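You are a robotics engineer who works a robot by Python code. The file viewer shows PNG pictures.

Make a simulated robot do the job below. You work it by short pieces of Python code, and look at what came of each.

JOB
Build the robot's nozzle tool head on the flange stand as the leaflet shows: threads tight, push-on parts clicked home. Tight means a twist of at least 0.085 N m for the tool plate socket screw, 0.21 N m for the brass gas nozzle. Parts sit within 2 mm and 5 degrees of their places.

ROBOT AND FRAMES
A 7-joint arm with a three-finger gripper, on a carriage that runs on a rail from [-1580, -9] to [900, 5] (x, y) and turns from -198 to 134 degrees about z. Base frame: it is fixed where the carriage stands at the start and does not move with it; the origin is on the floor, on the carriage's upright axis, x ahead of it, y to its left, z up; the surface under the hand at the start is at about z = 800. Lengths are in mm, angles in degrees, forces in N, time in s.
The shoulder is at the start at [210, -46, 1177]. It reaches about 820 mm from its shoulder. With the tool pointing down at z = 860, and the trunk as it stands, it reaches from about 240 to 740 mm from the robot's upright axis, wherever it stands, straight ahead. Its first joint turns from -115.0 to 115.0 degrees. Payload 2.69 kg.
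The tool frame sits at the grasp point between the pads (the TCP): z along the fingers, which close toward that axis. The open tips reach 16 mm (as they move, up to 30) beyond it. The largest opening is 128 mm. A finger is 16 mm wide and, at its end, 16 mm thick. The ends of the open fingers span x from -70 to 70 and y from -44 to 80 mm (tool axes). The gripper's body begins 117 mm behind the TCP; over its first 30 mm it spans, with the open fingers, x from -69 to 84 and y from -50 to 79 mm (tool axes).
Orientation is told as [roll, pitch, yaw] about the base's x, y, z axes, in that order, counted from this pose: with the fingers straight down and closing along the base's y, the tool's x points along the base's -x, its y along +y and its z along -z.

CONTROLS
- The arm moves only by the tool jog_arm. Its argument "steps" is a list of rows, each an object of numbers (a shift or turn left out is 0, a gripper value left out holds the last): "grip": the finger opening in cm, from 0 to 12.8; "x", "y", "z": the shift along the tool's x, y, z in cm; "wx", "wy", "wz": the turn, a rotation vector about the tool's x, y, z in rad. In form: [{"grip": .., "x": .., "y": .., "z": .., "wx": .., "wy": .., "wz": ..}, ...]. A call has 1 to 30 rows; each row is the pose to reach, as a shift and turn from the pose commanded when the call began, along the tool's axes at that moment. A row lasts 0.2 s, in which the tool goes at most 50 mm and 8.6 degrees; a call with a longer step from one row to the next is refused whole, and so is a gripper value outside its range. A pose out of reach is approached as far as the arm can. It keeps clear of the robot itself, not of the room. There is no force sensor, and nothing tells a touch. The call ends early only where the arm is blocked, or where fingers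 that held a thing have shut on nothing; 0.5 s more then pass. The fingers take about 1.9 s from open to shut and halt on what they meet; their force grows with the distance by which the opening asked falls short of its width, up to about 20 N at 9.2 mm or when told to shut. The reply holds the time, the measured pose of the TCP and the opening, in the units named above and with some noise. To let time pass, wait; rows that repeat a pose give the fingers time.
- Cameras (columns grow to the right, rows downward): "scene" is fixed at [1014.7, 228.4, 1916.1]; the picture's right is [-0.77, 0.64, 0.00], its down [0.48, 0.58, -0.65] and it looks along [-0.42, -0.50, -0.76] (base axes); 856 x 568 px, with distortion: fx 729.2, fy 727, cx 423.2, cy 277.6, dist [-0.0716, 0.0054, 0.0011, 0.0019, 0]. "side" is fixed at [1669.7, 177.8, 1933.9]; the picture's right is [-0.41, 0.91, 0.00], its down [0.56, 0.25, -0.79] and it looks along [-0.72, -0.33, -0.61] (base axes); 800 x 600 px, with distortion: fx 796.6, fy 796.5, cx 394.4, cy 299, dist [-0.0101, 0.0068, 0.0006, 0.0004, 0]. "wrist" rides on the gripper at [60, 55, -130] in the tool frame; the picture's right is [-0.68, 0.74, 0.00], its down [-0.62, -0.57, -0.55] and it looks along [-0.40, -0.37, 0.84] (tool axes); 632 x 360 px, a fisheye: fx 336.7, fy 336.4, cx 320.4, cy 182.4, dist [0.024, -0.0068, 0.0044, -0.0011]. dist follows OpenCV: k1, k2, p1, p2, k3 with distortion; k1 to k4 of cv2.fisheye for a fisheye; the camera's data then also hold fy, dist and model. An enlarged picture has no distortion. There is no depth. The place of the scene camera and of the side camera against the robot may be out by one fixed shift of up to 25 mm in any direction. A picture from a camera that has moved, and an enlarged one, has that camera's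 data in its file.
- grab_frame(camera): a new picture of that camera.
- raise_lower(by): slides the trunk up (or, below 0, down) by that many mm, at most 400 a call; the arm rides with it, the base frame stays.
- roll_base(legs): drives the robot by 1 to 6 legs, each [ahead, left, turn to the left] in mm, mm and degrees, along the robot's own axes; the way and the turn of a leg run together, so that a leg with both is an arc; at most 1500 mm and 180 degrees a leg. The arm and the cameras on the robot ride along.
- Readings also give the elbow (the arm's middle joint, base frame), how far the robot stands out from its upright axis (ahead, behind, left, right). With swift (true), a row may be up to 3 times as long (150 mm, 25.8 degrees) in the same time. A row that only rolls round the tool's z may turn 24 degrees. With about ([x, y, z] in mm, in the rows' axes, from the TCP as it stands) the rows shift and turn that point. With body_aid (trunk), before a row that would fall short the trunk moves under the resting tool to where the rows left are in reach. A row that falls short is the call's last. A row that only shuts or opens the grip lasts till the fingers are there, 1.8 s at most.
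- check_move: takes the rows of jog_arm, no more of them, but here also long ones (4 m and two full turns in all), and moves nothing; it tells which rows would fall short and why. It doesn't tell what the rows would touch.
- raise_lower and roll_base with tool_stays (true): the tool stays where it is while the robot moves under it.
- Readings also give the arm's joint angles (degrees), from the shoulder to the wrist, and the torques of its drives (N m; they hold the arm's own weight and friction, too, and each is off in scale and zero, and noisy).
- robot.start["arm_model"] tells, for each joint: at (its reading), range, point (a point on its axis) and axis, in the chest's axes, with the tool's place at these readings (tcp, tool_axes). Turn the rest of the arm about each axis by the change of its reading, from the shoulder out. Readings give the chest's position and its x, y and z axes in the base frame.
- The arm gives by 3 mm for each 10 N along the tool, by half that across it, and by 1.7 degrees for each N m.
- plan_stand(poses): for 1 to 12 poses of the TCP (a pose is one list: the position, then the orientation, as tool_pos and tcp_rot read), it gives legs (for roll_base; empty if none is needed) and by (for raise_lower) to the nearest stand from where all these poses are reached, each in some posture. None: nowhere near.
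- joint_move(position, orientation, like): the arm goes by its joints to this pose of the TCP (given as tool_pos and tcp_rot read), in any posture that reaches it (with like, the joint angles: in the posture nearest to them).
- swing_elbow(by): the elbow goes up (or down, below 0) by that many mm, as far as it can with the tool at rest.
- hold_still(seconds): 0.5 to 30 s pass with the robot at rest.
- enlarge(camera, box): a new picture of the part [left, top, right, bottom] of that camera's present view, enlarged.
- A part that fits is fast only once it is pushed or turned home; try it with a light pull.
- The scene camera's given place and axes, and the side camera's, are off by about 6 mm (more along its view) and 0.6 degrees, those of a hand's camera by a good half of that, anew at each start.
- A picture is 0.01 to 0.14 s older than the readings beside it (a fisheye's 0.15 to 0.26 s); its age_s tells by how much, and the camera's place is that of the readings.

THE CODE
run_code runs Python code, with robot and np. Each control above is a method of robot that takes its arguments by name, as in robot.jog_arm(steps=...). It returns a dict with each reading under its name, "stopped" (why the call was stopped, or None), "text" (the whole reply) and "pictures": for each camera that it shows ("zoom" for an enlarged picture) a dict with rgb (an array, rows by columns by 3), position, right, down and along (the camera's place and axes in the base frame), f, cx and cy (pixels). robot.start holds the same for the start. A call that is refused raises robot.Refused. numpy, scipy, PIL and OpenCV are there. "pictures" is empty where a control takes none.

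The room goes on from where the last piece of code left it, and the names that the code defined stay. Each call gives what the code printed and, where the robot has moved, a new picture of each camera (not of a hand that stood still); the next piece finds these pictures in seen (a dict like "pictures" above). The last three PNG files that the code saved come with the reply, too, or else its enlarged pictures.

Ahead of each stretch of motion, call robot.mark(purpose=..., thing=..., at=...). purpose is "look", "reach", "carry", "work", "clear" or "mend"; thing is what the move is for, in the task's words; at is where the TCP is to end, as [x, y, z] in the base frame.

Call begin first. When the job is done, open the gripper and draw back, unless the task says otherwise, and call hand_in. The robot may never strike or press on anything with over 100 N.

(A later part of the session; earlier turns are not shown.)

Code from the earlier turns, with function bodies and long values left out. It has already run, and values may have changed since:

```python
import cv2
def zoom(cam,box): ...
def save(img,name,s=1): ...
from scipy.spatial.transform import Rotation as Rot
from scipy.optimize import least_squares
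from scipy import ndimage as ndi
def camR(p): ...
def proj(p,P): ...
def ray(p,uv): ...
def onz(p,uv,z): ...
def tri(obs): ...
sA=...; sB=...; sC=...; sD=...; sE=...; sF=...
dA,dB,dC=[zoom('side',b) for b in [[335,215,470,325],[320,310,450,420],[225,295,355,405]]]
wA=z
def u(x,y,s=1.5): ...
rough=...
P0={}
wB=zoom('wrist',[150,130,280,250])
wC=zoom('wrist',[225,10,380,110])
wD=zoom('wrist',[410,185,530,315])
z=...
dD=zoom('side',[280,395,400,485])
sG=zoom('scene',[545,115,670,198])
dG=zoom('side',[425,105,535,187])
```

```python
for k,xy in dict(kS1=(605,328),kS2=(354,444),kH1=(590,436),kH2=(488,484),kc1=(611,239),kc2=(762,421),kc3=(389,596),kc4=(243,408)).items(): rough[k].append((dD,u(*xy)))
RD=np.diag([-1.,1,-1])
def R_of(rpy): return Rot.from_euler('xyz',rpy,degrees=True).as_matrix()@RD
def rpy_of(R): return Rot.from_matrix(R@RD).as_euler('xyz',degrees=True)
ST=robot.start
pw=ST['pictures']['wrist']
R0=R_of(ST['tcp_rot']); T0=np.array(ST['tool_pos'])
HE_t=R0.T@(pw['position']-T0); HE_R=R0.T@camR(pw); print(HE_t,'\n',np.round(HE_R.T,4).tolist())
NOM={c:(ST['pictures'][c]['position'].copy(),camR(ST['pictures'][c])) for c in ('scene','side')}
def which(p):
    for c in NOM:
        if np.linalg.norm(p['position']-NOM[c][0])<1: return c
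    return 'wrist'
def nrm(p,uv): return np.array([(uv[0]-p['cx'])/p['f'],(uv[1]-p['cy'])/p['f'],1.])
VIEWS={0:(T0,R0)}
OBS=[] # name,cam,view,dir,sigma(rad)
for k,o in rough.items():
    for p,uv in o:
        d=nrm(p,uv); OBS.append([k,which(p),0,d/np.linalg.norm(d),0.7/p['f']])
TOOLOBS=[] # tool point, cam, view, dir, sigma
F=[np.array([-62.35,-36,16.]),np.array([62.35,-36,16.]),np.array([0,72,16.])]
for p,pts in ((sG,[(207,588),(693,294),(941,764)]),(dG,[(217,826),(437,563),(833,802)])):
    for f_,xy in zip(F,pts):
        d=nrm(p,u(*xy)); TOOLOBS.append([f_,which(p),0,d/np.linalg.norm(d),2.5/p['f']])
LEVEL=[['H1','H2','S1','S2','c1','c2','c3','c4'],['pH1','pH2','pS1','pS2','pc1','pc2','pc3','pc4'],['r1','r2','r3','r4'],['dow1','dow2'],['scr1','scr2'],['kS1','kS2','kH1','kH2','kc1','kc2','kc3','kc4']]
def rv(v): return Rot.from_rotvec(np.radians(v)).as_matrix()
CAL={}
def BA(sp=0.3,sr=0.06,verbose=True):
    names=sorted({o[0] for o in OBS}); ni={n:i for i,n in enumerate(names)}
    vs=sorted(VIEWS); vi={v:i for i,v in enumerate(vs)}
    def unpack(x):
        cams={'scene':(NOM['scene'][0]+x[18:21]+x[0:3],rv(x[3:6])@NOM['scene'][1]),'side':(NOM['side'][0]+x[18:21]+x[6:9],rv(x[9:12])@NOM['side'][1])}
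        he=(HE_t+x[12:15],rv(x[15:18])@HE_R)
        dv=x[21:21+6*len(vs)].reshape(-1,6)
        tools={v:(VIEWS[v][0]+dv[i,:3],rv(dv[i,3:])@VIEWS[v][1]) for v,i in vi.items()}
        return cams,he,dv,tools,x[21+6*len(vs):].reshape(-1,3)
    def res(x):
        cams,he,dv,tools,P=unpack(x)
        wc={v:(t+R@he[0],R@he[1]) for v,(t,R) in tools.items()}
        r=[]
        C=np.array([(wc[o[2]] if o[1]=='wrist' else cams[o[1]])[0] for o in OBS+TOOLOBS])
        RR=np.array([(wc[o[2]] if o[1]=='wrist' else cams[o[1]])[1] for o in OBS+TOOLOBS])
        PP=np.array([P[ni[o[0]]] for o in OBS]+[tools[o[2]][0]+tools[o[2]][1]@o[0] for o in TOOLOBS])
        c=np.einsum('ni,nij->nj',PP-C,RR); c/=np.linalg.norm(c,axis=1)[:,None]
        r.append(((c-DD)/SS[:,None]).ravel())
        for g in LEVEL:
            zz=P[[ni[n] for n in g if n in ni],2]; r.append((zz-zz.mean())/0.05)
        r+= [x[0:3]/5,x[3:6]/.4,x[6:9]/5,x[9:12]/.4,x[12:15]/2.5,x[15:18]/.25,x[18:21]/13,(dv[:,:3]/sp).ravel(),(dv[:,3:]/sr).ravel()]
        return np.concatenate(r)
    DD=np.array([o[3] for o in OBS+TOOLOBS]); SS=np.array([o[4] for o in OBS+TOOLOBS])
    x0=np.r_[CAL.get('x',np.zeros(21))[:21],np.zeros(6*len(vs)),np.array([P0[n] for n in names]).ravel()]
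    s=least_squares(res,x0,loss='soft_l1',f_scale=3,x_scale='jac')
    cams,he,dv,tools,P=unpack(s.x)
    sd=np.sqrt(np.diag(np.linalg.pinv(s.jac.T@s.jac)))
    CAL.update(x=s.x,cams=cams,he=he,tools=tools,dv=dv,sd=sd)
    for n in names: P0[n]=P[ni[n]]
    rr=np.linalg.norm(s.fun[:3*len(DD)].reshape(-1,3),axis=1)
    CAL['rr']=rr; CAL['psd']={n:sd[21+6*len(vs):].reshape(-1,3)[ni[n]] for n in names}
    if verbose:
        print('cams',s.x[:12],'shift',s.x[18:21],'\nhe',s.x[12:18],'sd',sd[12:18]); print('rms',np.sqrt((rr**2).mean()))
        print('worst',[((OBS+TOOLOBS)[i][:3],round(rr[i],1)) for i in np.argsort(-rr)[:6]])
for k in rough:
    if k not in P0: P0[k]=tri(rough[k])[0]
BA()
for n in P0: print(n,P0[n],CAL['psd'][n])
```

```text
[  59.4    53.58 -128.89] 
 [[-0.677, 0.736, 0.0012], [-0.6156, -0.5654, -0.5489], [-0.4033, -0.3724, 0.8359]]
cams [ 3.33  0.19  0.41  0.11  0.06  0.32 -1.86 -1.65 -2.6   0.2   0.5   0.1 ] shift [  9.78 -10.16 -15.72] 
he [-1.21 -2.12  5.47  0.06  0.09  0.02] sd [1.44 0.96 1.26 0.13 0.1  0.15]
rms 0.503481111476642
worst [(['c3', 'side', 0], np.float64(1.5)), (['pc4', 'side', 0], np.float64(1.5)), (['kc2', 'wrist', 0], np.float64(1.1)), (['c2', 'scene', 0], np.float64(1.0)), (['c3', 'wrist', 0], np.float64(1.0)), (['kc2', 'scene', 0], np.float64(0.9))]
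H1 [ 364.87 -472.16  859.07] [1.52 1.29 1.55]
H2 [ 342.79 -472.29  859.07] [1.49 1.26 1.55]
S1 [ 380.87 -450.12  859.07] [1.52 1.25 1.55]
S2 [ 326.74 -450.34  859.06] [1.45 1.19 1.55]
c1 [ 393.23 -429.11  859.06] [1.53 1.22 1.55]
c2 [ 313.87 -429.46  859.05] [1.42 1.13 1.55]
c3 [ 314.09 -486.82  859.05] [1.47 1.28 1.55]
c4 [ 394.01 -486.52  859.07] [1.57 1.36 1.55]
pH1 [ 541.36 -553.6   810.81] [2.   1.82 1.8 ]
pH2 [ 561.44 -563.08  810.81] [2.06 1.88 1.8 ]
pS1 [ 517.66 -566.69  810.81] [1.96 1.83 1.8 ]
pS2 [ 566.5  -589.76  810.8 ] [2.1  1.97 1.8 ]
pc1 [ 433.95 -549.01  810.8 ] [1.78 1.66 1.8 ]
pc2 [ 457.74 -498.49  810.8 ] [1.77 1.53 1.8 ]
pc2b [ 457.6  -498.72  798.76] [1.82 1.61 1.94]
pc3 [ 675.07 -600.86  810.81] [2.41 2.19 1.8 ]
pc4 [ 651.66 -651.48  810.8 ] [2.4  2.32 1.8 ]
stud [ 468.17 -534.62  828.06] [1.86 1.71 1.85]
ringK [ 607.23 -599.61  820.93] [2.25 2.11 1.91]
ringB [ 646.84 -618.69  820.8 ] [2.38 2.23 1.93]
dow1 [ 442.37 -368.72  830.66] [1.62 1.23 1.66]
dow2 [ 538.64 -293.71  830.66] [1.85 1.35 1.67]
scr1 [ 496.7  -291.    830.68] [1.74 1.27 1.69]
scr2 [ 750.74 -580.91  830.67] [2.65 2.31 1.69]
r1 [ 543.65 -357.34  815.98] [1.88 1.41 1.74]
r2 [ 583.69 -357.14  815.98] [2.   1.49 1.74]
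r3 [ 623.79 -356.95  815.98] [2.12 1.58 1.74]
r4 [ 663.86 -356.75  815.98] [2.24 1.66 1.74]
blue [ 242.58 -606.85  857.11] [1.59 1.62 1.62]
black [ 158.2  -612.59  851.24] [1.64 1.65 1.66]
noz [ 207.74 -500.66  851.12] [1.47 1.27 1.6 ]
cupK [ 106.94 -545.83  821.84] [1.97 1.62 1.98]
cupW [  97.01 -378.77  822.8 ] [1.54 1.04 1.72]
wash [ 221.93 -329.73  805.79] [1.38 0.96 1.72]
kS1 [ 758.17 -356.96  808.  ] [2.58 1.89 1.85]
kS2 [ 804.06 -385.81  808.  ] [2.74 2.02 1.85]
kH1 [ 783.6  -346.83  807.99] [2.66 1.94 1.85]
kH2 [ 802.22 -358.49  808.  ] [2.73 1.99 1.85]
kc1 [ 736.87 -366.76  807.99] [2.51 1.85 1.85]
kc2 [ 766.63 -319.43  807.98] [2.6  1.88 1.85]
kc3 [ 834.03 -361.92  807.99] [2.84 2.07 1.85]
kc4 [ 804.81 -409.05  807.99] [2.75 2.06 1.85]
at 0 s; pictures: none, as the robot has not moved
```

```python
def cor(p,view=None):
    q=dict(p); c=which(p); q['cam']=c; q['raw']=(p['position'],camR(p))
    if c=='wrist':
        if view is not None: t,R=CAL['tools'][view]
        else:
            R=camR(p)@HE_R.T; t=p['position']-R@HE_t
        pos,Rc=t+R@CAL['he'][0],R@CAL['he'][1]; q['tool']=(t,R)
    else: pos,Rc=CAL['cams'][c]
    q['position']=pos; q['right'],q['down'],q['along']=Rc.T
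    return q
def zat(cam,P,mag=6,view=None):
    fr=robot.grab_frame(camera=cam)['pictures'][cam] if cam=='wrist' else ST['pictures'][cam]
    uv=proj(cor(fr,view),P)[0]
    H,W=fr['rgb'].shape[:2]
    w,h=(W/mag,W/mag) if cam=='wrist' else (W/mag,H/mag)
    box=[max(0,uv[0]-w/2),max(0,uv[1]-h/2),min(W,uv[0]+w/2),min(H,uv[1]+h/2)]
    return cor(zoom(cam,box),view)
def samp(p,uv,order=1):
    im=p['rgb'].astype(np.float32)
    return np.stack([ndi.map_coordinates(im[...,i],[uv[...,1],uv[...,0]],order=order,mode='constant') for i in range(3)],-1)
def sideview(p,C,w=25,z0=785,z1=875,s=10,grid=True):
    d=np.array(C[:2])-p['position'][:2]; d/=np.linalg.norm(d); e=np.array([d[1],-d[0],0])
    a=np.arange(-w,w,1/s); zz=np.arange(z1,z0,-1/s)
    A,Z=np.meshgrid(a,zz); PP=np.array([C[0],C[1],0])+A[...,None]*e+Z[...,None]*[0,0,1]
    im=samp(p,proj(p,PP.reshape(-1,3)).reshape(*A.shape,2),3).clip(0,255)
    im=(255*(im/255)**0.7).astype(np.uint8).copy()
    if grid:
        ov=im.copy()
        for x in range(-w+w%5,w,5): cv2.line(ov,(int((x+w)*s),0),(int((x+w)*s),im.shape[0]),(255,255,0) if x==0 else (255,255,255),1)
        for z in range(int(np.ceil(z0/5)*5),int(z1),5):
            cv2.line(ov,(0,int((z1-z)*s)),(im.shape[1],int((z1-z)*s)),(255,255,255),1)
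        im=cv2.addWeighted(im,.7,ov,.3,0)
        for z in range(int(np.ceil(z0/10)*10),int(z1),10): cv2.putText(im,str(z),(0,int((z1-z)*s)),0,.45,(255,0,0),1)
    return im
def circ(C,r,n=120,R=None):
    a=np.linspace(0,2*np.pi,n,endpoint=False); q=np.c_[r*np.cos(a),r*np.sin(a),0*a]
    if R is not None: q=q@R.T
    return np.array(C)+q
def draw(p,sets,s=2,gamma=1,crop=None):
    im=cv2.resize(p['rgb'],None,fx=s,fy=s,interpolation=cv2.INTER_CUBIC)
    im=(255*(im/255)**gamma).astype(np.uint8).copy()
    cols=[(255,0,0),(0,255,0),(255,0,255),(0,255,255),(255,255,0)]
    for i,S in enumerate(sets):
        for q in (proj(p,S)+.5)*s-.5:
            if np.all(np.abs(q)<1e4): cv2.circle(im,(int(round(q[0]*16)),int(round(q[1]*16))),14,cols[i%5],-1,cv2.LINE_AA,4)
    return im
Z={}
for n in ['dow1','dow2','scr1','scr2','noz','blue','black','cupK','cupW','wash','stud','ringK','ringB']:
    for c in ('scene','side'): Z[n,c]=zat(c,[P0[n][0],P0[n][1],820])
save(np.hstack([sideview(Z[n,'side'],P0[n],w,785,865,10) for n,w in [('dow2',10),('scr1',10),('noz',20),('blue',15),('black',20)]]),'m0.png')
save(np.hstack([sideview(Z[n,'side'],P0[n],w,785,845,10) for n,w in [('cupK',25),('cupW',25),('wash',20)]]),'m1.png')
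save(np.hstack([sideview(Z[n,'side'],P0[n],w,790,845,10) for n,w in [('stud',15),('ringK',25),('ringB',20)]]),'m2.png')
```

```text
at 0 s; pictures: m0.png, m1.png, m2.png
```

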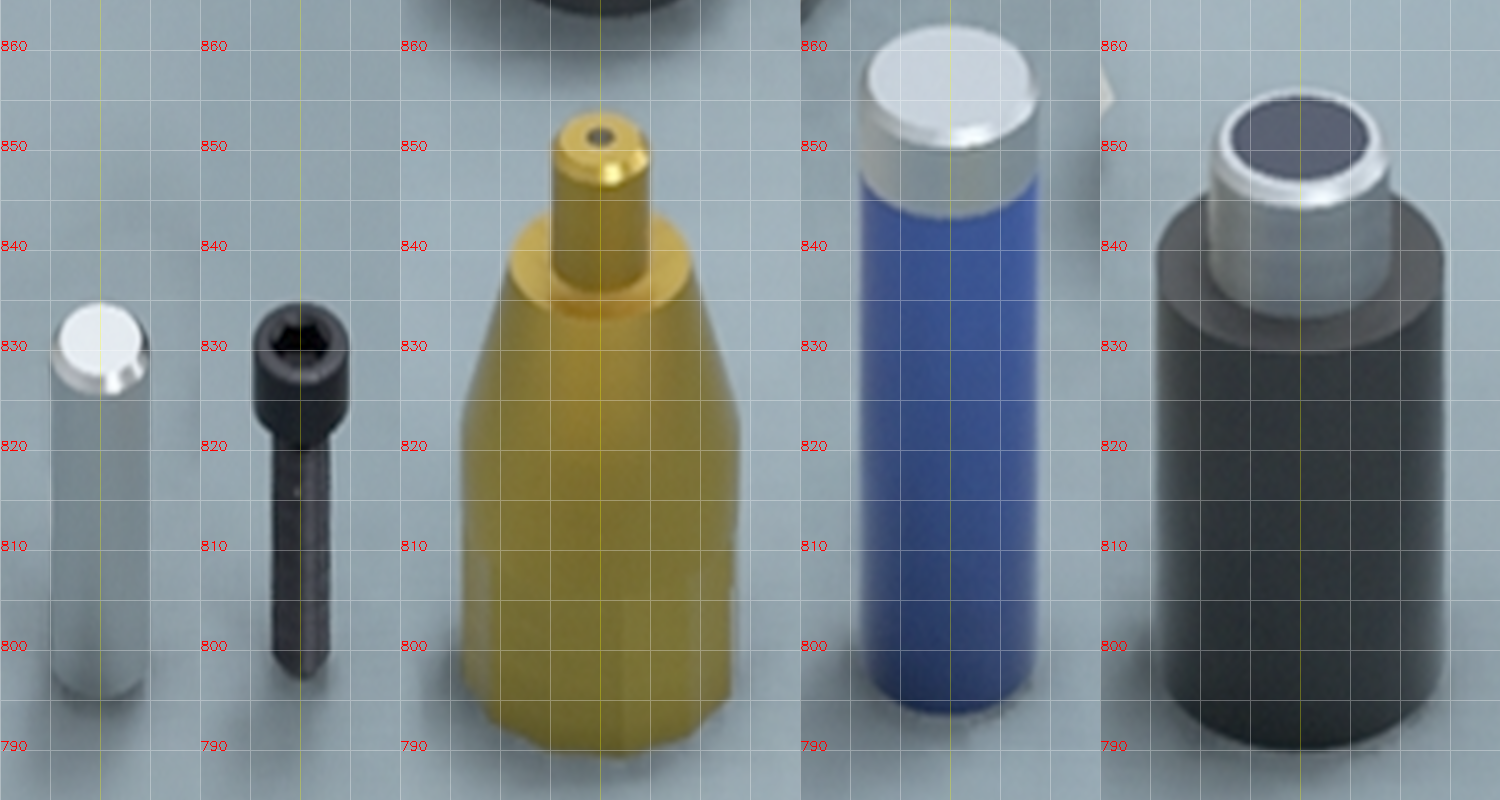

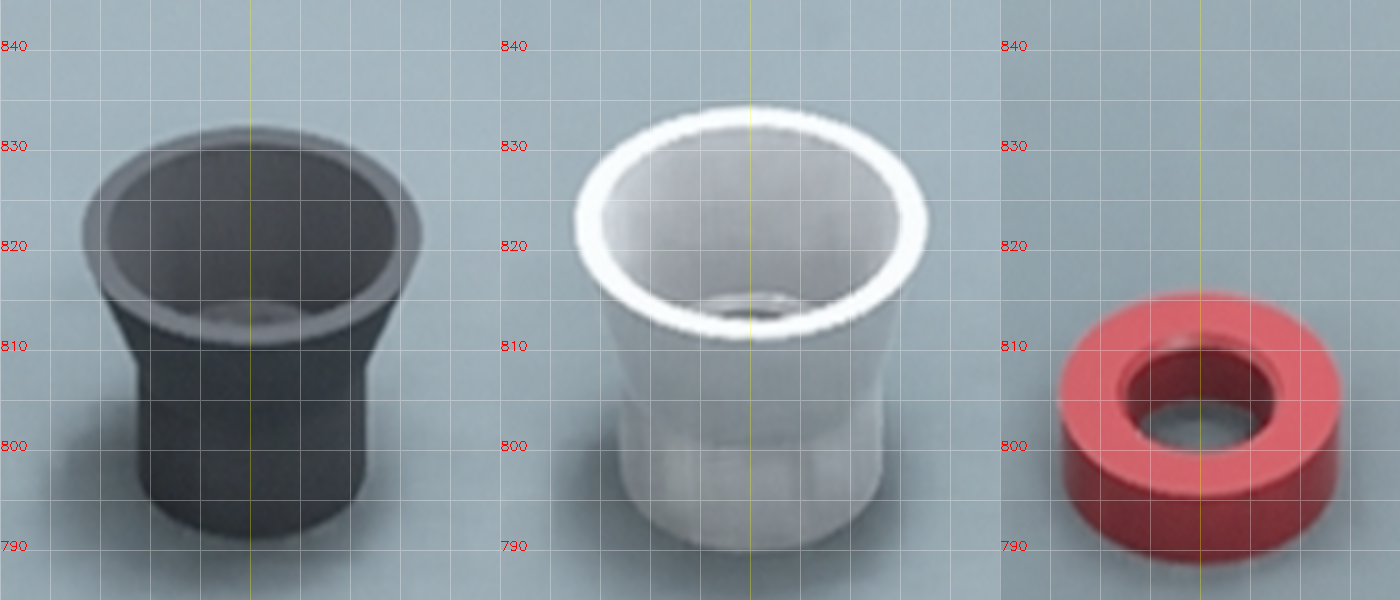

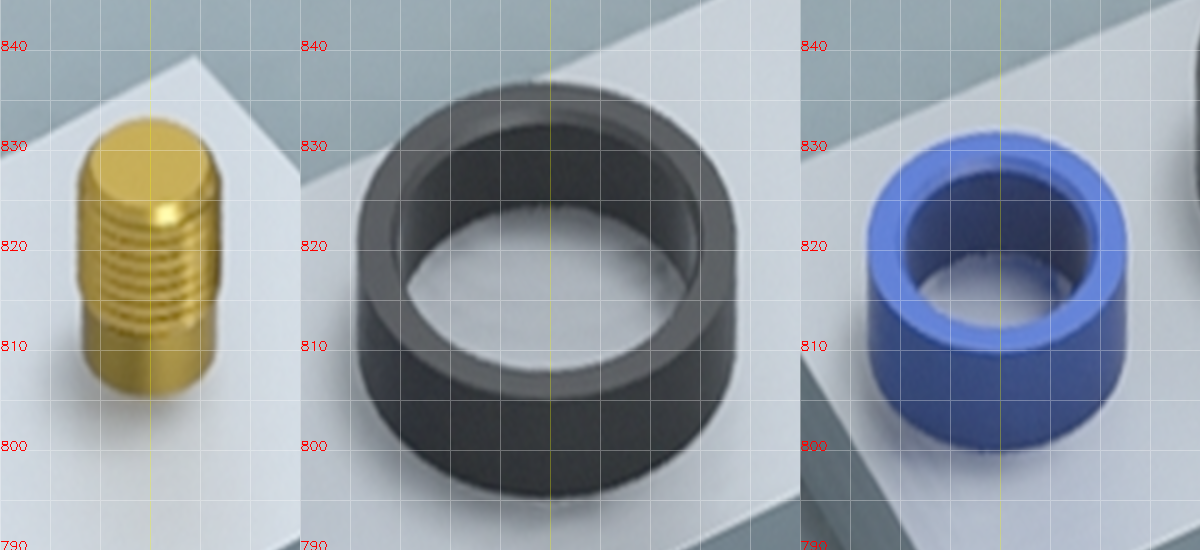

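```python
poses=[[785,-364,828,0,0,0],[751,-581,850,0,0,-30],[751,-581,920,0,0,-30],[554,-575,828,0,0,-25],[354,-460,960,0,0,0],[158,-612,850,0,0,-100],[158,-612,960,0,0,-100],[107,-546,830,0,0,-100],[97,-379,830,0,0,-100],[222,-330,830,0,0,-100],[497,-291,850,0,0,0],[442,-369,845,0,0,0]]
r=robot.plan_stand(poses=poses); print(r['text'])
for p in poses[:4]: print(p,robot.plan_stand(poses=[p])['text'])
print(robot.check_move(steps=[dict(x=-27.6,y=-3.8,z=20)]))
print([m for m in dir(robot) if not m.startswith('_')])
```

```text
legs: [[369.6, 2.0, 0.0], [0.0, 0.0, -60.0]]
by: 100.0
[785, -364, 828, 0, 0, 0] legs: [[294.6, 1.6, 0.0]]
by: 0.0
[751, -581, 850, 0, 0, -30] legs: [[531.2, 2.9, 0.0], [0.0, 0.0, -30.0]]
by: 0.0
[751, -581, 920, 0, 0, -30] legs: [[531.2, 2.9, 0.0], [0.0, 0.0, -30.0]]
by: 0.0
[554, -575, 828, 0, 0, -25] legs: [[369.6, 2.0, 0.0], [0.0, 0.0, -30.0]]
by: 0.0
{'stopped': None, 'text': 'every row is in reach', 'every row is in reach': '', 'pictures': {}}
['Refused', 'start']
at 0 s; pictures: scene, wrist, side
```

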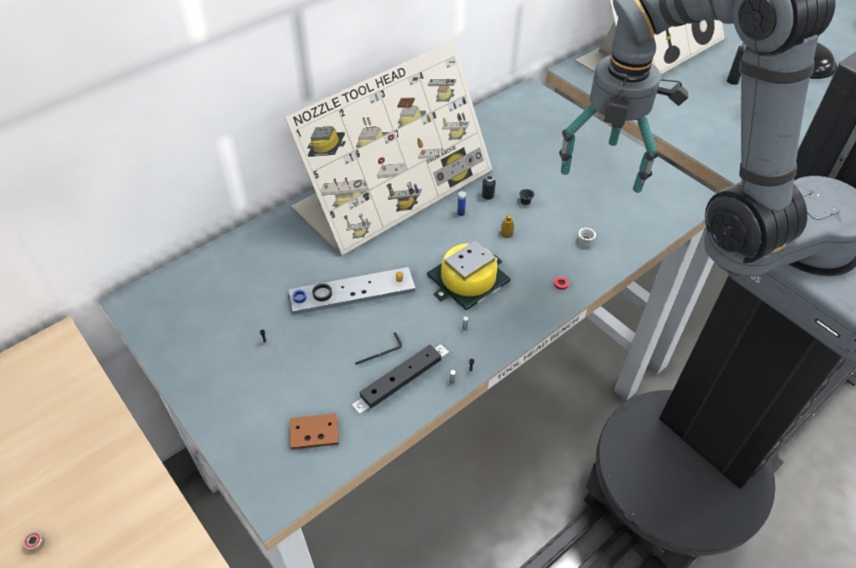

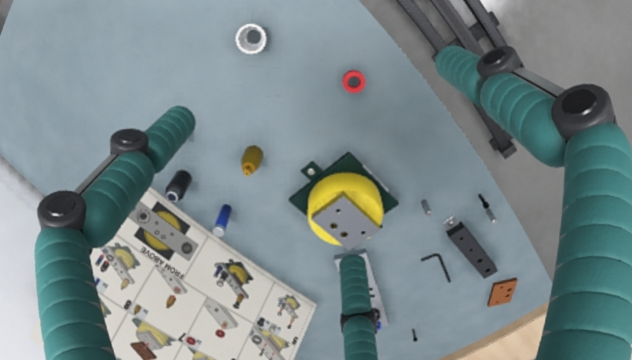

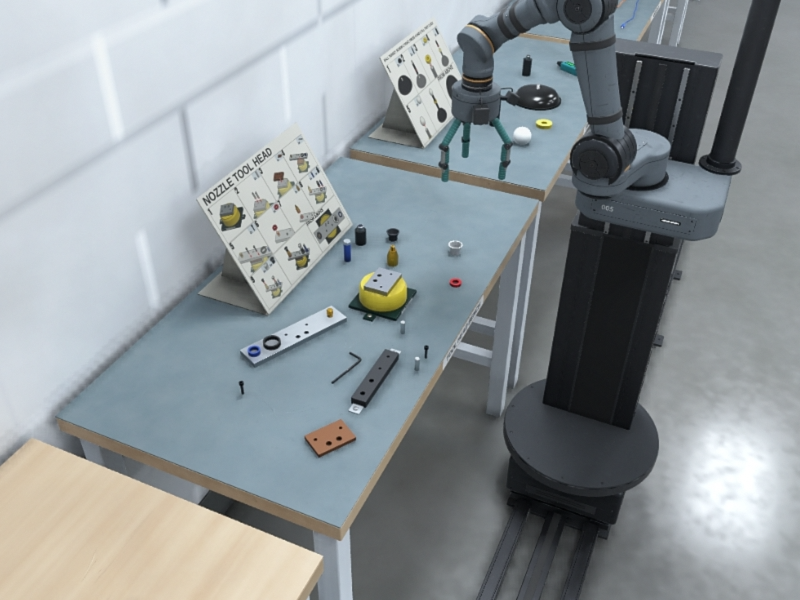

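```python
AM=ST['arm_model']; AT=np.array(AM['at']); RNG=np.array(AM['range'])
def fk(q,pts=False):
    R=np.eye(3); t=np.zeros(3); PP=[];AA=[]
    for i in range(7):
        a=np.array(AM['axis'][i]); a=a/np.linalg.norm(a); p=np.array(AM['point'][i])
        PP.append(R@p+t); AA.append(R@a)
        Ri=rv(a*(q[i]-AT[i])); t=t+R@(p-Ri@p); R=R@Ri
    T=R@np.array(AM['tcp'])+t; RR=R@np.array(AM['tool_axes']).T
    return (T,RR,np.array(PP),np.array(AA)) if pts else (T,RR)
def ikpath(q,T,R,base=(0,0,0,1197.6),n=40):
    Rb=rv([0,0,base[2]]); Tt=Rb.T@(np.array(T)-[base[0],base[1],base[3]]); Rt=Rb.T@R
    q=np.array(q,float); Ts,Rs=fk(q); dr=Rot.from_matrix(Rt@Rs.T).as_rotvec(degrees=True)
    for k in range(1,n+6):
        f=min(1,k/n); Tk=Ts+(Tt-Ts)*f; Rk=rv(dr*f)@Rs
        for it in range(3):
            t,r,PP,AA=fk(q,True)
            J=np.vstack([np.cross(AA,t-PP).T/1000,AA.T*.3]); e=np.r_[(Tk-t)/1000,Rot.from_matrix(Rk@r.T).as_rotvec()*.3]
            q=np.clip(q+np.degrees(J.T@np.linalg.solve(J@J.T+1e-4*np.eye(6),e)),RNG[:,0],RNG[:,1])
    return q,np.linalg.norm(e)*1000
print(fk(np.zeros(7),True)[2])
seq=[('dow1',[442,-369,845],0),('H',[354,-472,900],0),('dow2',[539,-294,845],-20),('H',[354,-472,900],-20),('sp',[785,-364,828],0),('fl',[354,-460,920],-148),('mid',[454,-500,900],-80),('pl',[554,-575,828],-25),('fl',[354,-460,920],-179),('scr1',[497,-291,850],-60),('fl',[380,-450,920],0),('scr2',[751,-581,850],0),('fl',[327,-450,920],0),('wash',[222,-330,830],-30),('stud',[450,-460,920],0),('black',[158,-612,850],-30),('cupK',[107,-546,830],-30),('cupW',[97,-379,830],-30)]
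for base in [(370,2,0,1197.6),(370,2,-20,1197.6),(380,2,-45,1197.6)]:
    q=AT; print(base)
    for n,T,y in seq:
        q,e=ikpath(q,T,R_of([0,0,y]),base); print('  ',n,q.round(0),round(e,1))
```

```text
[[  60.      0.   -100.  ]
 [ 217.     -0.04  -20.  ]
 [ 217.     -0.04    0.  ]
 [ 252.06    0.02  287.19]
 [ 216.9    -0.03  361.77]
 [ 216.95   -0.    520.23]
 [ 216.97    0.01  590.23]]
(370, 2, 0, 1197.6)
   dow1 [  23.   91.   53.  114.   -4.   16. -117.] 0.0
   H [  44.   74.   52.   93.  -11.   42. -128.] 0.0
   dow2 [  3.  96.  50. 127.  -1.   4. -80.] 0.0
   H [  43.   75.   52.   92.  -11.   42. -108.] 0.0
   sp [  4.  57.  62.  91.  -8.  31. -69.] 0.0
   fl [ 33.  86.  52.  86. -13.  50.  16.] 0.0
   mid [ 32.  72.  55.  85. -12.  47. -37.] 0.0
   pl [ 44.  45.  72.  65. -13.  50. -77.] 0.0
   fl [ 29.  90.  53.  82. -14.  52.  46.] 0.0
   scr1 [ -5. 111.  51. 119.  -3.  12. -49.] 0.0
   fl [  29.   88.   50.   89.  -12.   47. -129.] 0.0
   scr2 [ 46.  19.  83.  32. -22.  77. -87.] 0.0
   fl [  35.   88.   52.   86.  -13.   49. -136.] 0.0
   wash [  37.  107.   62.   91.   -8.   32. -123.] 0.0
   stud [  23.   84.   50.   90.  -12.   47. -119.] 0.0
   black [ 102.   16.   87.   24.  -24.   82. -111.] 0.0
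   cupK [  89.   41.   83.   37.  -20.   71. -119.] 0.0
   cupW [  63.   86.   72.   64.  -13.   51. -133.] 0.0
(370, 2, -20, 1197.6)
   dow1 [   7.   87.   51.  123.   -2.    8. -116.] 0.0
   H [  27.   71.   48.  102.   -9.   35. -127.] 0.0
   dow2 [-14.  94.  49. 134.   1.  -3. -79.] 0.0
   H [  25.   74.   49.  100.   -9.   36. -108.] 0.0
   sp [-15.  54.  60.  97.  -7.  26. -65.] 0.0
   fl [ 14.  86.  48.  94. -11.  44.  17.] 0.0
   mid [ 13.  72.  51.  93. -11.  41. -35.] 0.0
   pl [ 22.  46.  69.  73. -11.  44. -75.] 0.0
   fl [ 10.  89.  50.  91. -12.  46.  47.] 0.0
   scr1 [-22. 109.  49. 127.  -1.   5. -48.] 0.0
   fl [  10.   87.   47.   98.  -11.   41. -128.] 0.0
   scr2 [ 19.  27.  78.  43. -19.  69. -85.] 0.0
   fl [  17.   87.   48.   95.  -11.   43. -135.] 0.0
   wash [  21.  106.   59.   99.   -6.   25. -124.] 0.0
   stud [   5.   83.   46.   99.  -10.   41. -118.] 0.0
   black [  70.   31.   81.   36.  -21.   74. -112.] 0.0
   cupK [  65.   47.   79.   46.  -17.   64. -119.] 0.0
   cupW [  45.   86.   68.   73.  -12.   45. -133.] 0.0
(380, 2, -45, 1197.6)
   dow1 [ -12.   82.   49.  133.    1.   -2. -114.] 0.0
   H [   7.   67.   44.  112.   -7.   27. -125.] 0.0
   dow2 [-34.  88.  49. 143.   3. -14. -76.] 0.0
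   H [   5.   69.   45.  111.   -7.   28. -106.] 0.0
   sp [-37.  48.  58. 104.  -5.  20. -61.] 0.0
   fl [ -8.  83.  44. 104.  -9.  37.  18.] 0.0
   mid [-10.  69.  48. 103.  -9.  34. -33.] 0.0
   pl [ -2.  45.  65.  83. -10.  37. -72.] 0.0
   fl [-11.  87.  45. 101. -10.  39.  48.] 0.0
   scr1 [-48. 111.  48. 132.  -4.   0. -44.] 0.0
   fl [ 55.  -6.  32. 138.  -3.  11. -96.] 0.0
   scr2 [ 20.  -8.  70.  63. -15.  55. -71.] 0.0
   fl [  61.   -4.   32.  136.   -3.   13. -105.] 0.0
   wash [ 73.  12.  54. 147.   6. -26. -94.] 14.5
   stud [ 41.   1.  32. 136.  -3.  13. -90.] 0.0
   black [  65.    6.   69.   65.  -14.   54. -101.] 0.0
   cupK [  69.   11.   67.   78.  -11.   41. -105.] 0.0
   cupW [  73.   24.   54.  117.   -2.    9. -114.] 0.0
at 0 s; pictures: none, as the robot has not moved
```

```python
WF0=[zat('wrist',T0+R0@(f_-[0,0,10]),5,0) for f_ in F]
LOG=[]
def show(r):
    print('t',r['time'],'pos',r['tool_pos'],'rot',r['tcp_rot'],'open',r['opening'],'stopped',r['stopped']); print('   q',r['joint angles'],'tq',r['joint torques'],'chest',r['chest position'])
robot.mark(purpose='reach',thing='first dowel pin',at=[445,-361,1087])
r=robot.roll_base(legs=[[370,2,-15]]); print(r['text']); LOG.append(r)
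fr=robot.grab_frame(camera='wrist')['pictures']['wrist']; t,R=cor(fr)['tool']; print(t,rpy_of(R))
```

```text
time: 3.0
tool_pos: [449.1, -360.9, 1088.0]
tcp_rot: [-0.2, 0.1, -15.2]
opening: 128.0
joint angles: [16.9, 81.8, 8.8, 117.1, -17.1, 63.3, -115.9]
joint torques: [0.33, 0.34, -6.07, -4.57, 0.06, 0.09, -0.04]
elbow: [537.4, -171.2, 1476.2]
trunk travel left (down, up): [-814.0, 176.0]
robot x, y, heading: [374.7, 2.6, -15.4]
stands out: [740.0, 2119.0, 315.0, 698.0]
chest position: [375.8, 2.7, 1197.1]
chest axes: [[0.9648, -0.263, 0.0002], [0.263, 0.9648, -0.0002], [-0.0002, 0.0003, 1.0]]
[ 448.61 -360.54 1088.9 ] [  0.03  -0.12 -15.14]
at 3 s; pictures: scene, wrist, side, 075_zoom.png, 077_zoom.png, 079_zoom.png
```

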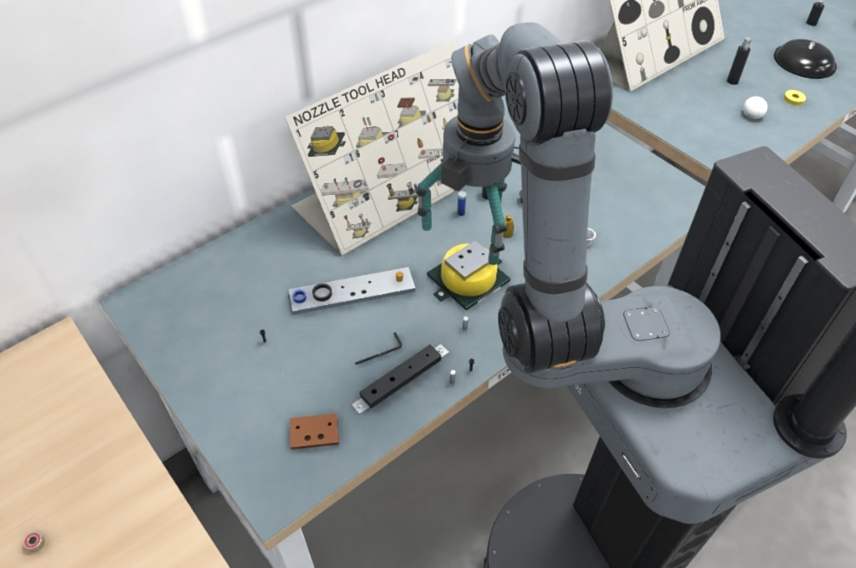

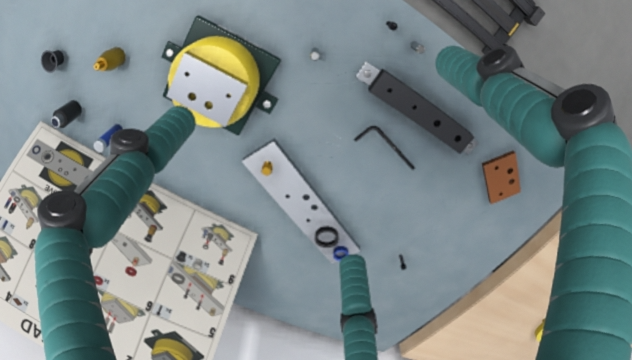

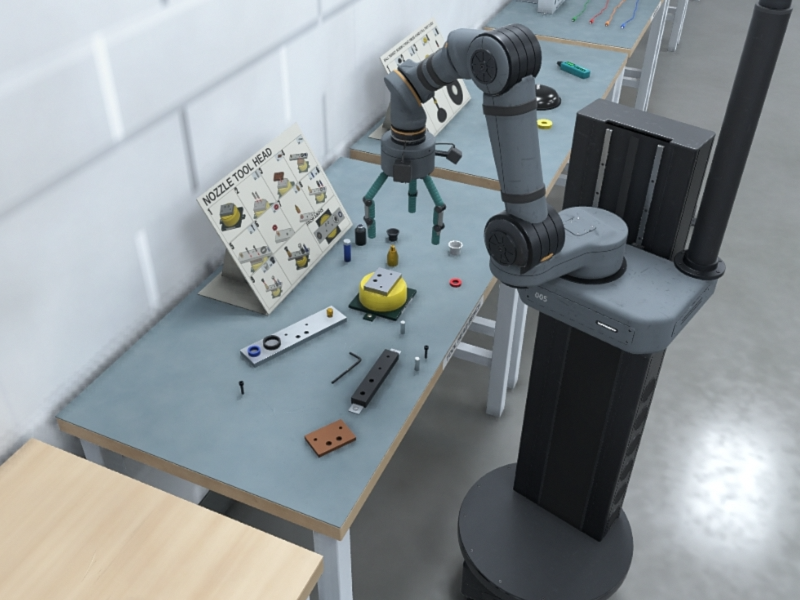

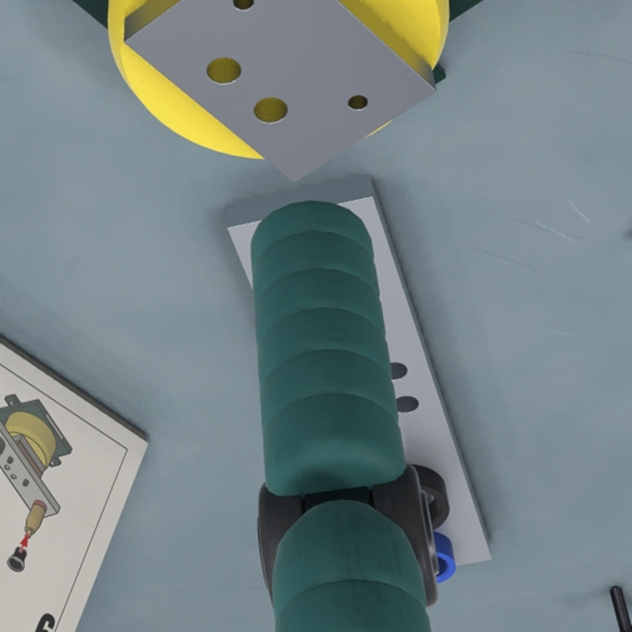

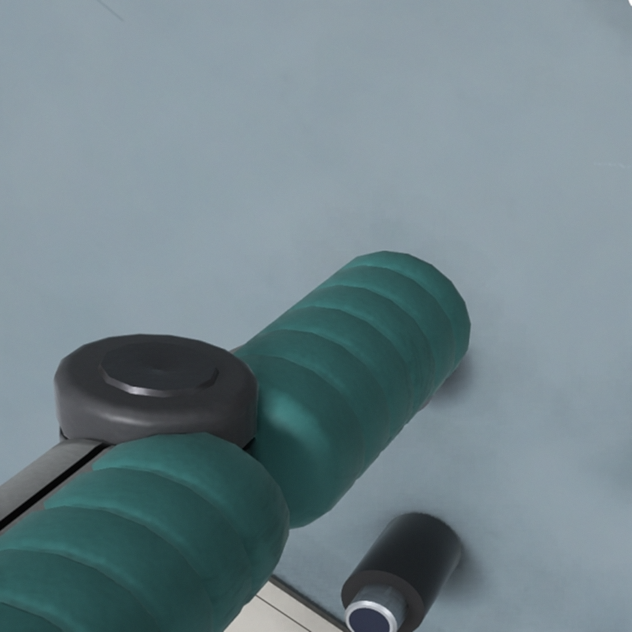

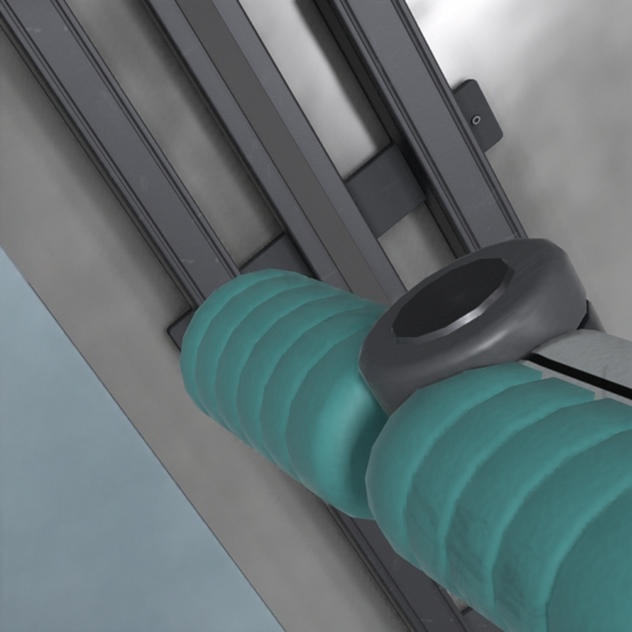

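```python
for p in (pw,fr): print(p['position'],[np.round(p[k],4).tolist() for k in ('right','down','along')])
def edges(p,P,N,w=6,pol=0,chan=None,sig=0.8):
    """P: 3D points on a contour, N: outward normals (3D). returns image pts, normals, offsets, strengths"""
    a=proj(p,P); n=proj(p,P+0.05*N)-a if N.shape[1]==3 else N.copy()
    n/=np.linalg.norm(n,axis=1)[:,None]
    s=np.arange(-w-2,w+2.01,.25); tg=np.c_[-n[:,1],n[:,0]]
    v=sum(samp(p,a[:,None]+s[None,:,None]*n[:,None]+k*tg[:,None]) for k in (-1,0,1))/3
    g=ndi.gaussian_filter1d(v,sig*4,axis=1,order=1,mode='nearest')*4
    if chan is not None: m=g@np.array(chan); m=m*pol if pol else abs(m)
    else: m=g.mean(-1)*pol if pol else np.linalg.norm(g,axis=-1)/1.73
    m[:,:8]=0; m[:,-8:]=0
    i=np.clip(m.argmax(1),1,len(s)-2); k=np.arange(len(a))
    y0,y1,y2=m[k,i-1],m[k,i],m[k,i+1]; off=s[i]+.25*np.clip(0.5*(y0-y2)/(y0-2*y1+y2-1e-9),-1,1)
    H,W=p['rgb'].shape[:2]; ok=(a[:,0]>w+3)&(a[:,0]<W-w-4)&(a[:,1]>w+3)&(a[:,1]<H-w-4)&(abs(off)<w-.2)
    return a+off[:,None]*n,n,off,y1*ok
def cnormals(p,P,closed=True):
    a=proj(p,P); t=np.roll(a,-1,0)-np.roll(a,1,0); n=np.c_[t[:,1],-t[:,0]]
    if np.sum(n*(a-a.mean(0)))<0: n=-n
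    return n/np.linalg.norm(n,axis=1)[:,None]
def fitcirc(p,C,r,pol=0,ws=(10,4,2.5),chan=None,arc=None,fixr=False,minst=2):
    C=np.array(C,float)
    for w in ws:
        P=circ(C,r,90); e,n,off,st=edges(p,P,cnormals(p,P),w,pol,chan)
        ok=st>minst
        if arc is not None:
            d=p['position'][:2]-C[:2]; az=(np.degrees(np.arctan2(P[:,1]-C[1],P[:,0]-C[0])-np.arctan2(d[1],d[0]))-arc[0])%360; ok&=az<=arc[1]-arc[0]
        if ok.sum()<12: return None
        Q=onz(p,e[ok],C[2])[:,:2]; r_=r
        s=least_squares(lambda x:np.r_[np.linalg.norm(Q-x[:2],axis=1)-(r_ if fixr else x[2]),1e-4*(x[2]-r_)],[C[0],C[1],r],loss='cauchy',f_scale=w/6*np.linalg.norm(C-p['position'])/p['f'])
        C[:2]=s.x[:2]; r=s.x[2]
    return C,r,np.median(abs(s.fun)),ok.mean()
def findblob(p,C,r,rad=6,sign=-1):
    s=8; a=np.arange(-rad-r-2,rad+r+2,1/s); X,Y=np.meshgrid(a,a); PP=np.array(C)+np.stack([X,Y,0*X],-1)
    im=samp(p,proj(p,PP.reshape(-1,3)).reshape(*X.shape,2)).mean(-1).astype(np.float32)
    b=np.arange(-r-1.5,r+1.5,1/s); T=(sign*(np.hypot(*np.meshgrid(b,b))<r)).astype(np.float32)
    m=cv2.matchTemplate(im,T,cv2.TM_CCOEFF_NORMED); j,i=np.unravel_index(m.argmax(),m.shape)
    return np.array(C)+[a[i]-b[0],a[j]-b[0],0],m.max()
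HR=dict(H1=5.3,H2=5.3,S1=3.2,S2=3.2,pH1=5.8,pH2=5.8,pS1=3.7,pS2=3.7,kH1=5.5,kH2=5.5,kS1=3.5,kS2=3.5,r1=3.3,r2=3.3,r3=5.3,r4=5.3)
def measure(cam,names,view=None,rad=6,verbose=True):
    out={}
    for n in names:
        try: p=zat(cam,P0[n],6)
        except Exception as ex: continue
        C,sc=findblob(p,P0[n],HR[n],rad)
        f=fitcirc(p,C,HR[n],1,ws=(5,3,2.5)) if sc>.6 else None
        if f is None or f[3]<.8: 
            if verbose: print(cam,n,'fail',round(sc,2))
            continue
        if verbose: print(cam,n,'d',(f[0]-P0[n])[:2],'r %.2f res %.3f cov %.2f sc %.2f'%(f[1],f[2],f[3],sc))
        out[n]=(p,f)
    return out
M1=measure('wrist',HR); Ms=measure('scene',HR); Md=measure('side',HR)
save(np.zeros((8,8,3)),'m0.png')
```

```text
[ 106.8 -277.  1216.3] [[0.677, 0.7359, -0.0025], [0.6156, -0.5644, 0.5499], [0.4033, -0.3738, -0.8352]]
[ 405.  -293.3 1217.7] [[0.8457, 0.5336, 0.0005], [0.4454, -0.7066, 0.5499], [0.2938, -0.4649, -0.8352]]
wrist H1 d [0.28 0.64] r 5.34 res 0.032 cov 1.00 sc 0.96
wrist H2 d [0.31 0.67] r 5.33 res 0.039 cov 1.00 sc 0.97
wrist S1 d [0.24 0.73] r 3.11 res 0.019 cov 1.00 sc 0.97
wrist S2 d [0.08 0.72] r 3.11 res 0.018 cov 1.00 sc 0.97
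wrist pH1 d [1.44 0.75] r 5.44 res 0.017 cov 1.00 sc 0.92
wrist pH2 d [1.49 0.77] r 5.43 res 0.018 cov 1.00 sc 0.92
wrist pS1 d [1.33 0.62] r 3.43 res 0.023 cov 1.00 sc 0.93
wrist pS2 d [1.79 0.48] r 3.43 res 0.016 cov 1.00 sc 0.93
wrist kH1 d [2.24 1.69] r 5.56 res 0.031 cov 1.00 sc 0.95
wrist kH2 d [2.55 1.59] r 5.55 res 0.023 cov 1.00 sc 0.96
wrist kS1 d [2.38 1.5 ] r 3.53 res 0.014 cov 1.00 sc 0.96
wrist kS2 d [2.68 1.55] r 3.52 res 0.031 cov 1.00 sc 0.96
wrist r1 d [0.84 1.26] r 3.17 res 0.016 cov 1.00 sc 0.95
wrist r2 d [1.13 1.29] r 3.15 res 0.015 cov 1.00 sc 0.94
wrist r3 d [1.38 1.34] r 5.25 res 0.019 cov 1.00 sc 0.96
wrist r4 d [1.59 1.39] r 5.24 res 0.026 cov 1.00 sc 0.96
scene H1 d [0.04 0.07] r 5.20 res 0.023 cov 1.00 sc 0.97
scene H2 d [0.1  0.15] r 5.19 res 0.024 cov 1.00 sc 0.97
scene S1 d [-0.02  0.21] r 2.98 res 0.030 cov 1.00 sc 0.94
scene S2 d [0.   0.13] r 2.97 res 0.025 cov 1.00 sc 0.94
scene pH1 d [0.28 0.19] r 5.38 res 0.019 cov 1.00 sc 0.91
scene pH2 d [0.23 0.38] r 5.38 res 0.020 cov 1.00 sc 0.91
scene pS1 d [0.08 0.18] r 3.37 res 0.017 cov 1.00 sc 0.92
scene pS2 d [0.21 0.16] r 3.36 res 0.019 cov 1.00 sc 0.92
scene kH1 d [0.09 0.16] r 5.59 res 0.029 cov 1.00 sc 0.93
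scene kH2 d [0.15 0.07] r 5.59 res 0.035 cov 1.00 sc 0.93
scene kS1 d [0.16 0.11] r 3.57 res 0.027 cov 1.00 sc 0.96
scene kS2 d [0.19 0.27] r 3.56 res 0.029 cov 1.00 sc 0.96
scene r1 d [0.08 0.16] r 3.12 res 0.016 cov 1.00 sc 0.95
scene r2 d [-0.03  0.15] r 3.12 res 0.022 cov 1.00 sc 0.95
scene r3 d [0.01 0.16] r 5.22 res 0.017 cov 1.00 sc 0.97
scene r4 d [0.06 0.1 ] r 5.22 res 0.015 cov 1.00 sc 0.97
side H1 d [-0.06 -0.05] r 5.14 res 0.042 cov 1.00 sc 0.96
side H2 d [ 0.08 -0.04] r 5.13 res 0.037 cov 1.00 sc 0.96
side S1 d [-0.17  0.06] r 2.92 res 0.035 cov 1.00 sc 0.93
side S2 d [-0.03 -0.  ] r 2.91 res 0.024 cov 1.00 sc 0.93
side pH1 d [0.15 0.09] r 5.36 res 0.022 cov 1.00 sc 0.91
side pH2 d [-0.01  0.18] r 5.36 res 0.027 cov 1.00 sc 0.91
side pS1 d [-0.14  0.02] r 3.34 res 0.022 cov 1.00 sc 0.92
side pS2 d [-0.02 -0.06] r 3.34 res 0.019 cov 1.00 sc 0.92
side kH1 d [0.08 0.02] r 5.58 res 0.033 cov 1.00 sc 0.97
side kH2 d [ 0.08 -0.13] r 5.58 res 0.037 cov 1.00 sc 0.97
side kS1 d [0.23 0.05] r 3.56 res 0.040 cov 1.00 sc 0.96
side kS2 d [ 0.09 -0.02] r 3.58 res 0.025 cov 1.00 sc 0.96
side r1 d [-0.01  0.18] r 3.09 res 0.013 cov 1.00 sc 0.95
side r2 d [-0.05 -0.03] r 3.11 res 0.019 cov 1.00 sc 0.95
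side r3 d [-0.03  0.08] r 5.22 res 0.021 cov 1.00 sc 0.97
side r4 d [-0.    0.03] r 5.20 res 0.021 cov 1.00 sc 0.97
at 3 s; pictures: m0.png
```

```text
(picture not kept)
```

```python
RAW={0:(T0,R0,pw['position'],camR(pw))}
def addview(r):
    global HE_t,HE_R
    p=robot.grab_frame(camera='wrist')['pictures']['wrist']
    v=max(RAW)+1; RAW[v]=(np.array(r['tool_pos']),R_of(r['tcp_rot']),p['position'],camR(p))
    HE_t=np.mean([R.T@(pc-T) for T,R,pc,Rc in RAW.values()],0)
    HE_R=Rot.from_matrix([R.T@Rc for T,R,pc,Rc in RAW.values()]).mean().as_matrix()
    return v
def viewpose(v):
    T,R,pc,Rc=RAW[v]; R2=Rc@HE_R.T; T2=pc-R2@HE_t
    return (T+T2)/2,Rot.from_matrix([R,R2]).mean().as_matrix()
def addobs(M,view,sig=0.25):
    global OBS
    for n,(p,f) in M.items():
        c=(f[0]-p['position'])@camR(p)
        OBS=[o for o in OBS if not(o[0]==n and o[1]==p['cam'] and (o[2]==view or p['cam']!='wrist'))]
        OBS.append([n,p['cam'],view,c/np.linalg.norm(c),max(sig/p['f'],0.04/np.linalg.norm(c))])
v1=addview(LOG[-1]); 
for v in (0,v1): VIEWS[v]=viewpose(v)
addobs(M1,v1); addobs(Ms,0); addobs(Md,0)
BA(.35,.08)
for n in ['H1','H2','S1','S2','r1','r4','dow1','dow2','pH1','kH1']: print(n,P0[n],CAL['psd'][n])
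print(CAL['dv'], CAL['he'][0])
FA=np.radians([210,330,90])
def silh(p,A,ax,r,ss):
    """silhouette points of a cylinder through A along ax"""
    ax=np.array(ax,float); d=p['position']-A; d=d-ax*(d@ax); D=np.linalg.norm(d); d/=D; e=np.cross(ax,d); c=r/D; s=np.sqrt(1-c*c)
    N=np.vstack([np.tile(d*c+e*s,(len(ss),1)),np.tile(d*c-e*s,(len(ss),1))]); P=A+np.r_[ss,ss][:,None]*ax+r*N
    return P,N
def fingerpts(p,t,R,op,tip,rf=8):
    out=[]
    for a in FA:
        A=t+R@np.array([np.cos(a)*(op/2+8),np.sin(a)*(op/2+8),tip])
        out+= [silh(p,A,R[:,2],rf,np.arange(-28,0,1.))[0],circ(A,rf,40,R)]
    return np.vstack(out)
t,R=CAL['tools'][v1]
GF=[zat(c,t+R@[0,0,0],5) for c in ('scene','side')]
WF1=[zat('wrist',t+R@(f_-[0,0,10]),5,v1) for f_ in F]
save(draw(GF[0],[fingerpts(GF[0],t,R,128,16)]),'m0.png');save(draw(GF[1],[fingerpts(GF[1],t,R,128,16)]),'m1.png')
save(np.hstack([draw(p,[fingerpts(p,t,R,128,16)])[300:1000,300:1000] for p in WF1]),'m2.png')
```

```text
cams [ 3.7  -0.38  1.16  0.17  0.09  0.4  -2.3  -0.95 -3.46  0.24  0.54  0.19] shift [  9.15  -9.26 -16.25] 
he [-2.07 -2.12  5.74  0.05  0.14 -0.03] sd [1.18 0.81 1.06 0.1  0.07 0.11]
rms 0.5649642683539733
worst [(['pc4', 'side', 0], np.float64(1.9)), (['c3', 'side', 0], np.float64(1.6)), (['pc4', 'scene', 0], np.float64(1.1)), (['kc3', 'scene', 0], np.float64(1.0)), (['pH2', 'scene', 0], np.float64(1.0)), (['r1', 'side', 0], np.float64(0.9))]
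H1 [ 365.62 -471.16  859.61] [1.23 0.7  1.02]
H2 [ 343.64 -471.3   859.6 ] [1.22 0.69 1.02]
S1 [ 381.52 -449.04  859.62] [1.24 0.69 1.02]
S2 [ 327.41 -449.4   859.6 ] [1.22 0.68 1.02]
r1 [ 544.12 -355.98  816.68] [1.39 0.81 1.08]
r4 [ 664.3  -355.24  816.7 ] [1.52 0.94 1.09]
dow1 [ 442.89 -367.69  831.31] [1.33 0.75 1.07]
dow2 [ 538.98 -292.6   831.31] [1.44 0.82 1.07]
pH1 [ 542.42 -551.89  811.52] [1.35 0.88 1.11]
kH1 [ 783.93 -345.09  808.66] [1.68 1.1  1.12]
[[-0.02  0.09  0.27 -0.03 -0.02  0.05]
 [ 0.01 -0.08 -0.26  0.04  0.03 -0.04]] [  57.88   51.27 -123.6 ]
at 3 s; pictures: m0.png, m1.png
```

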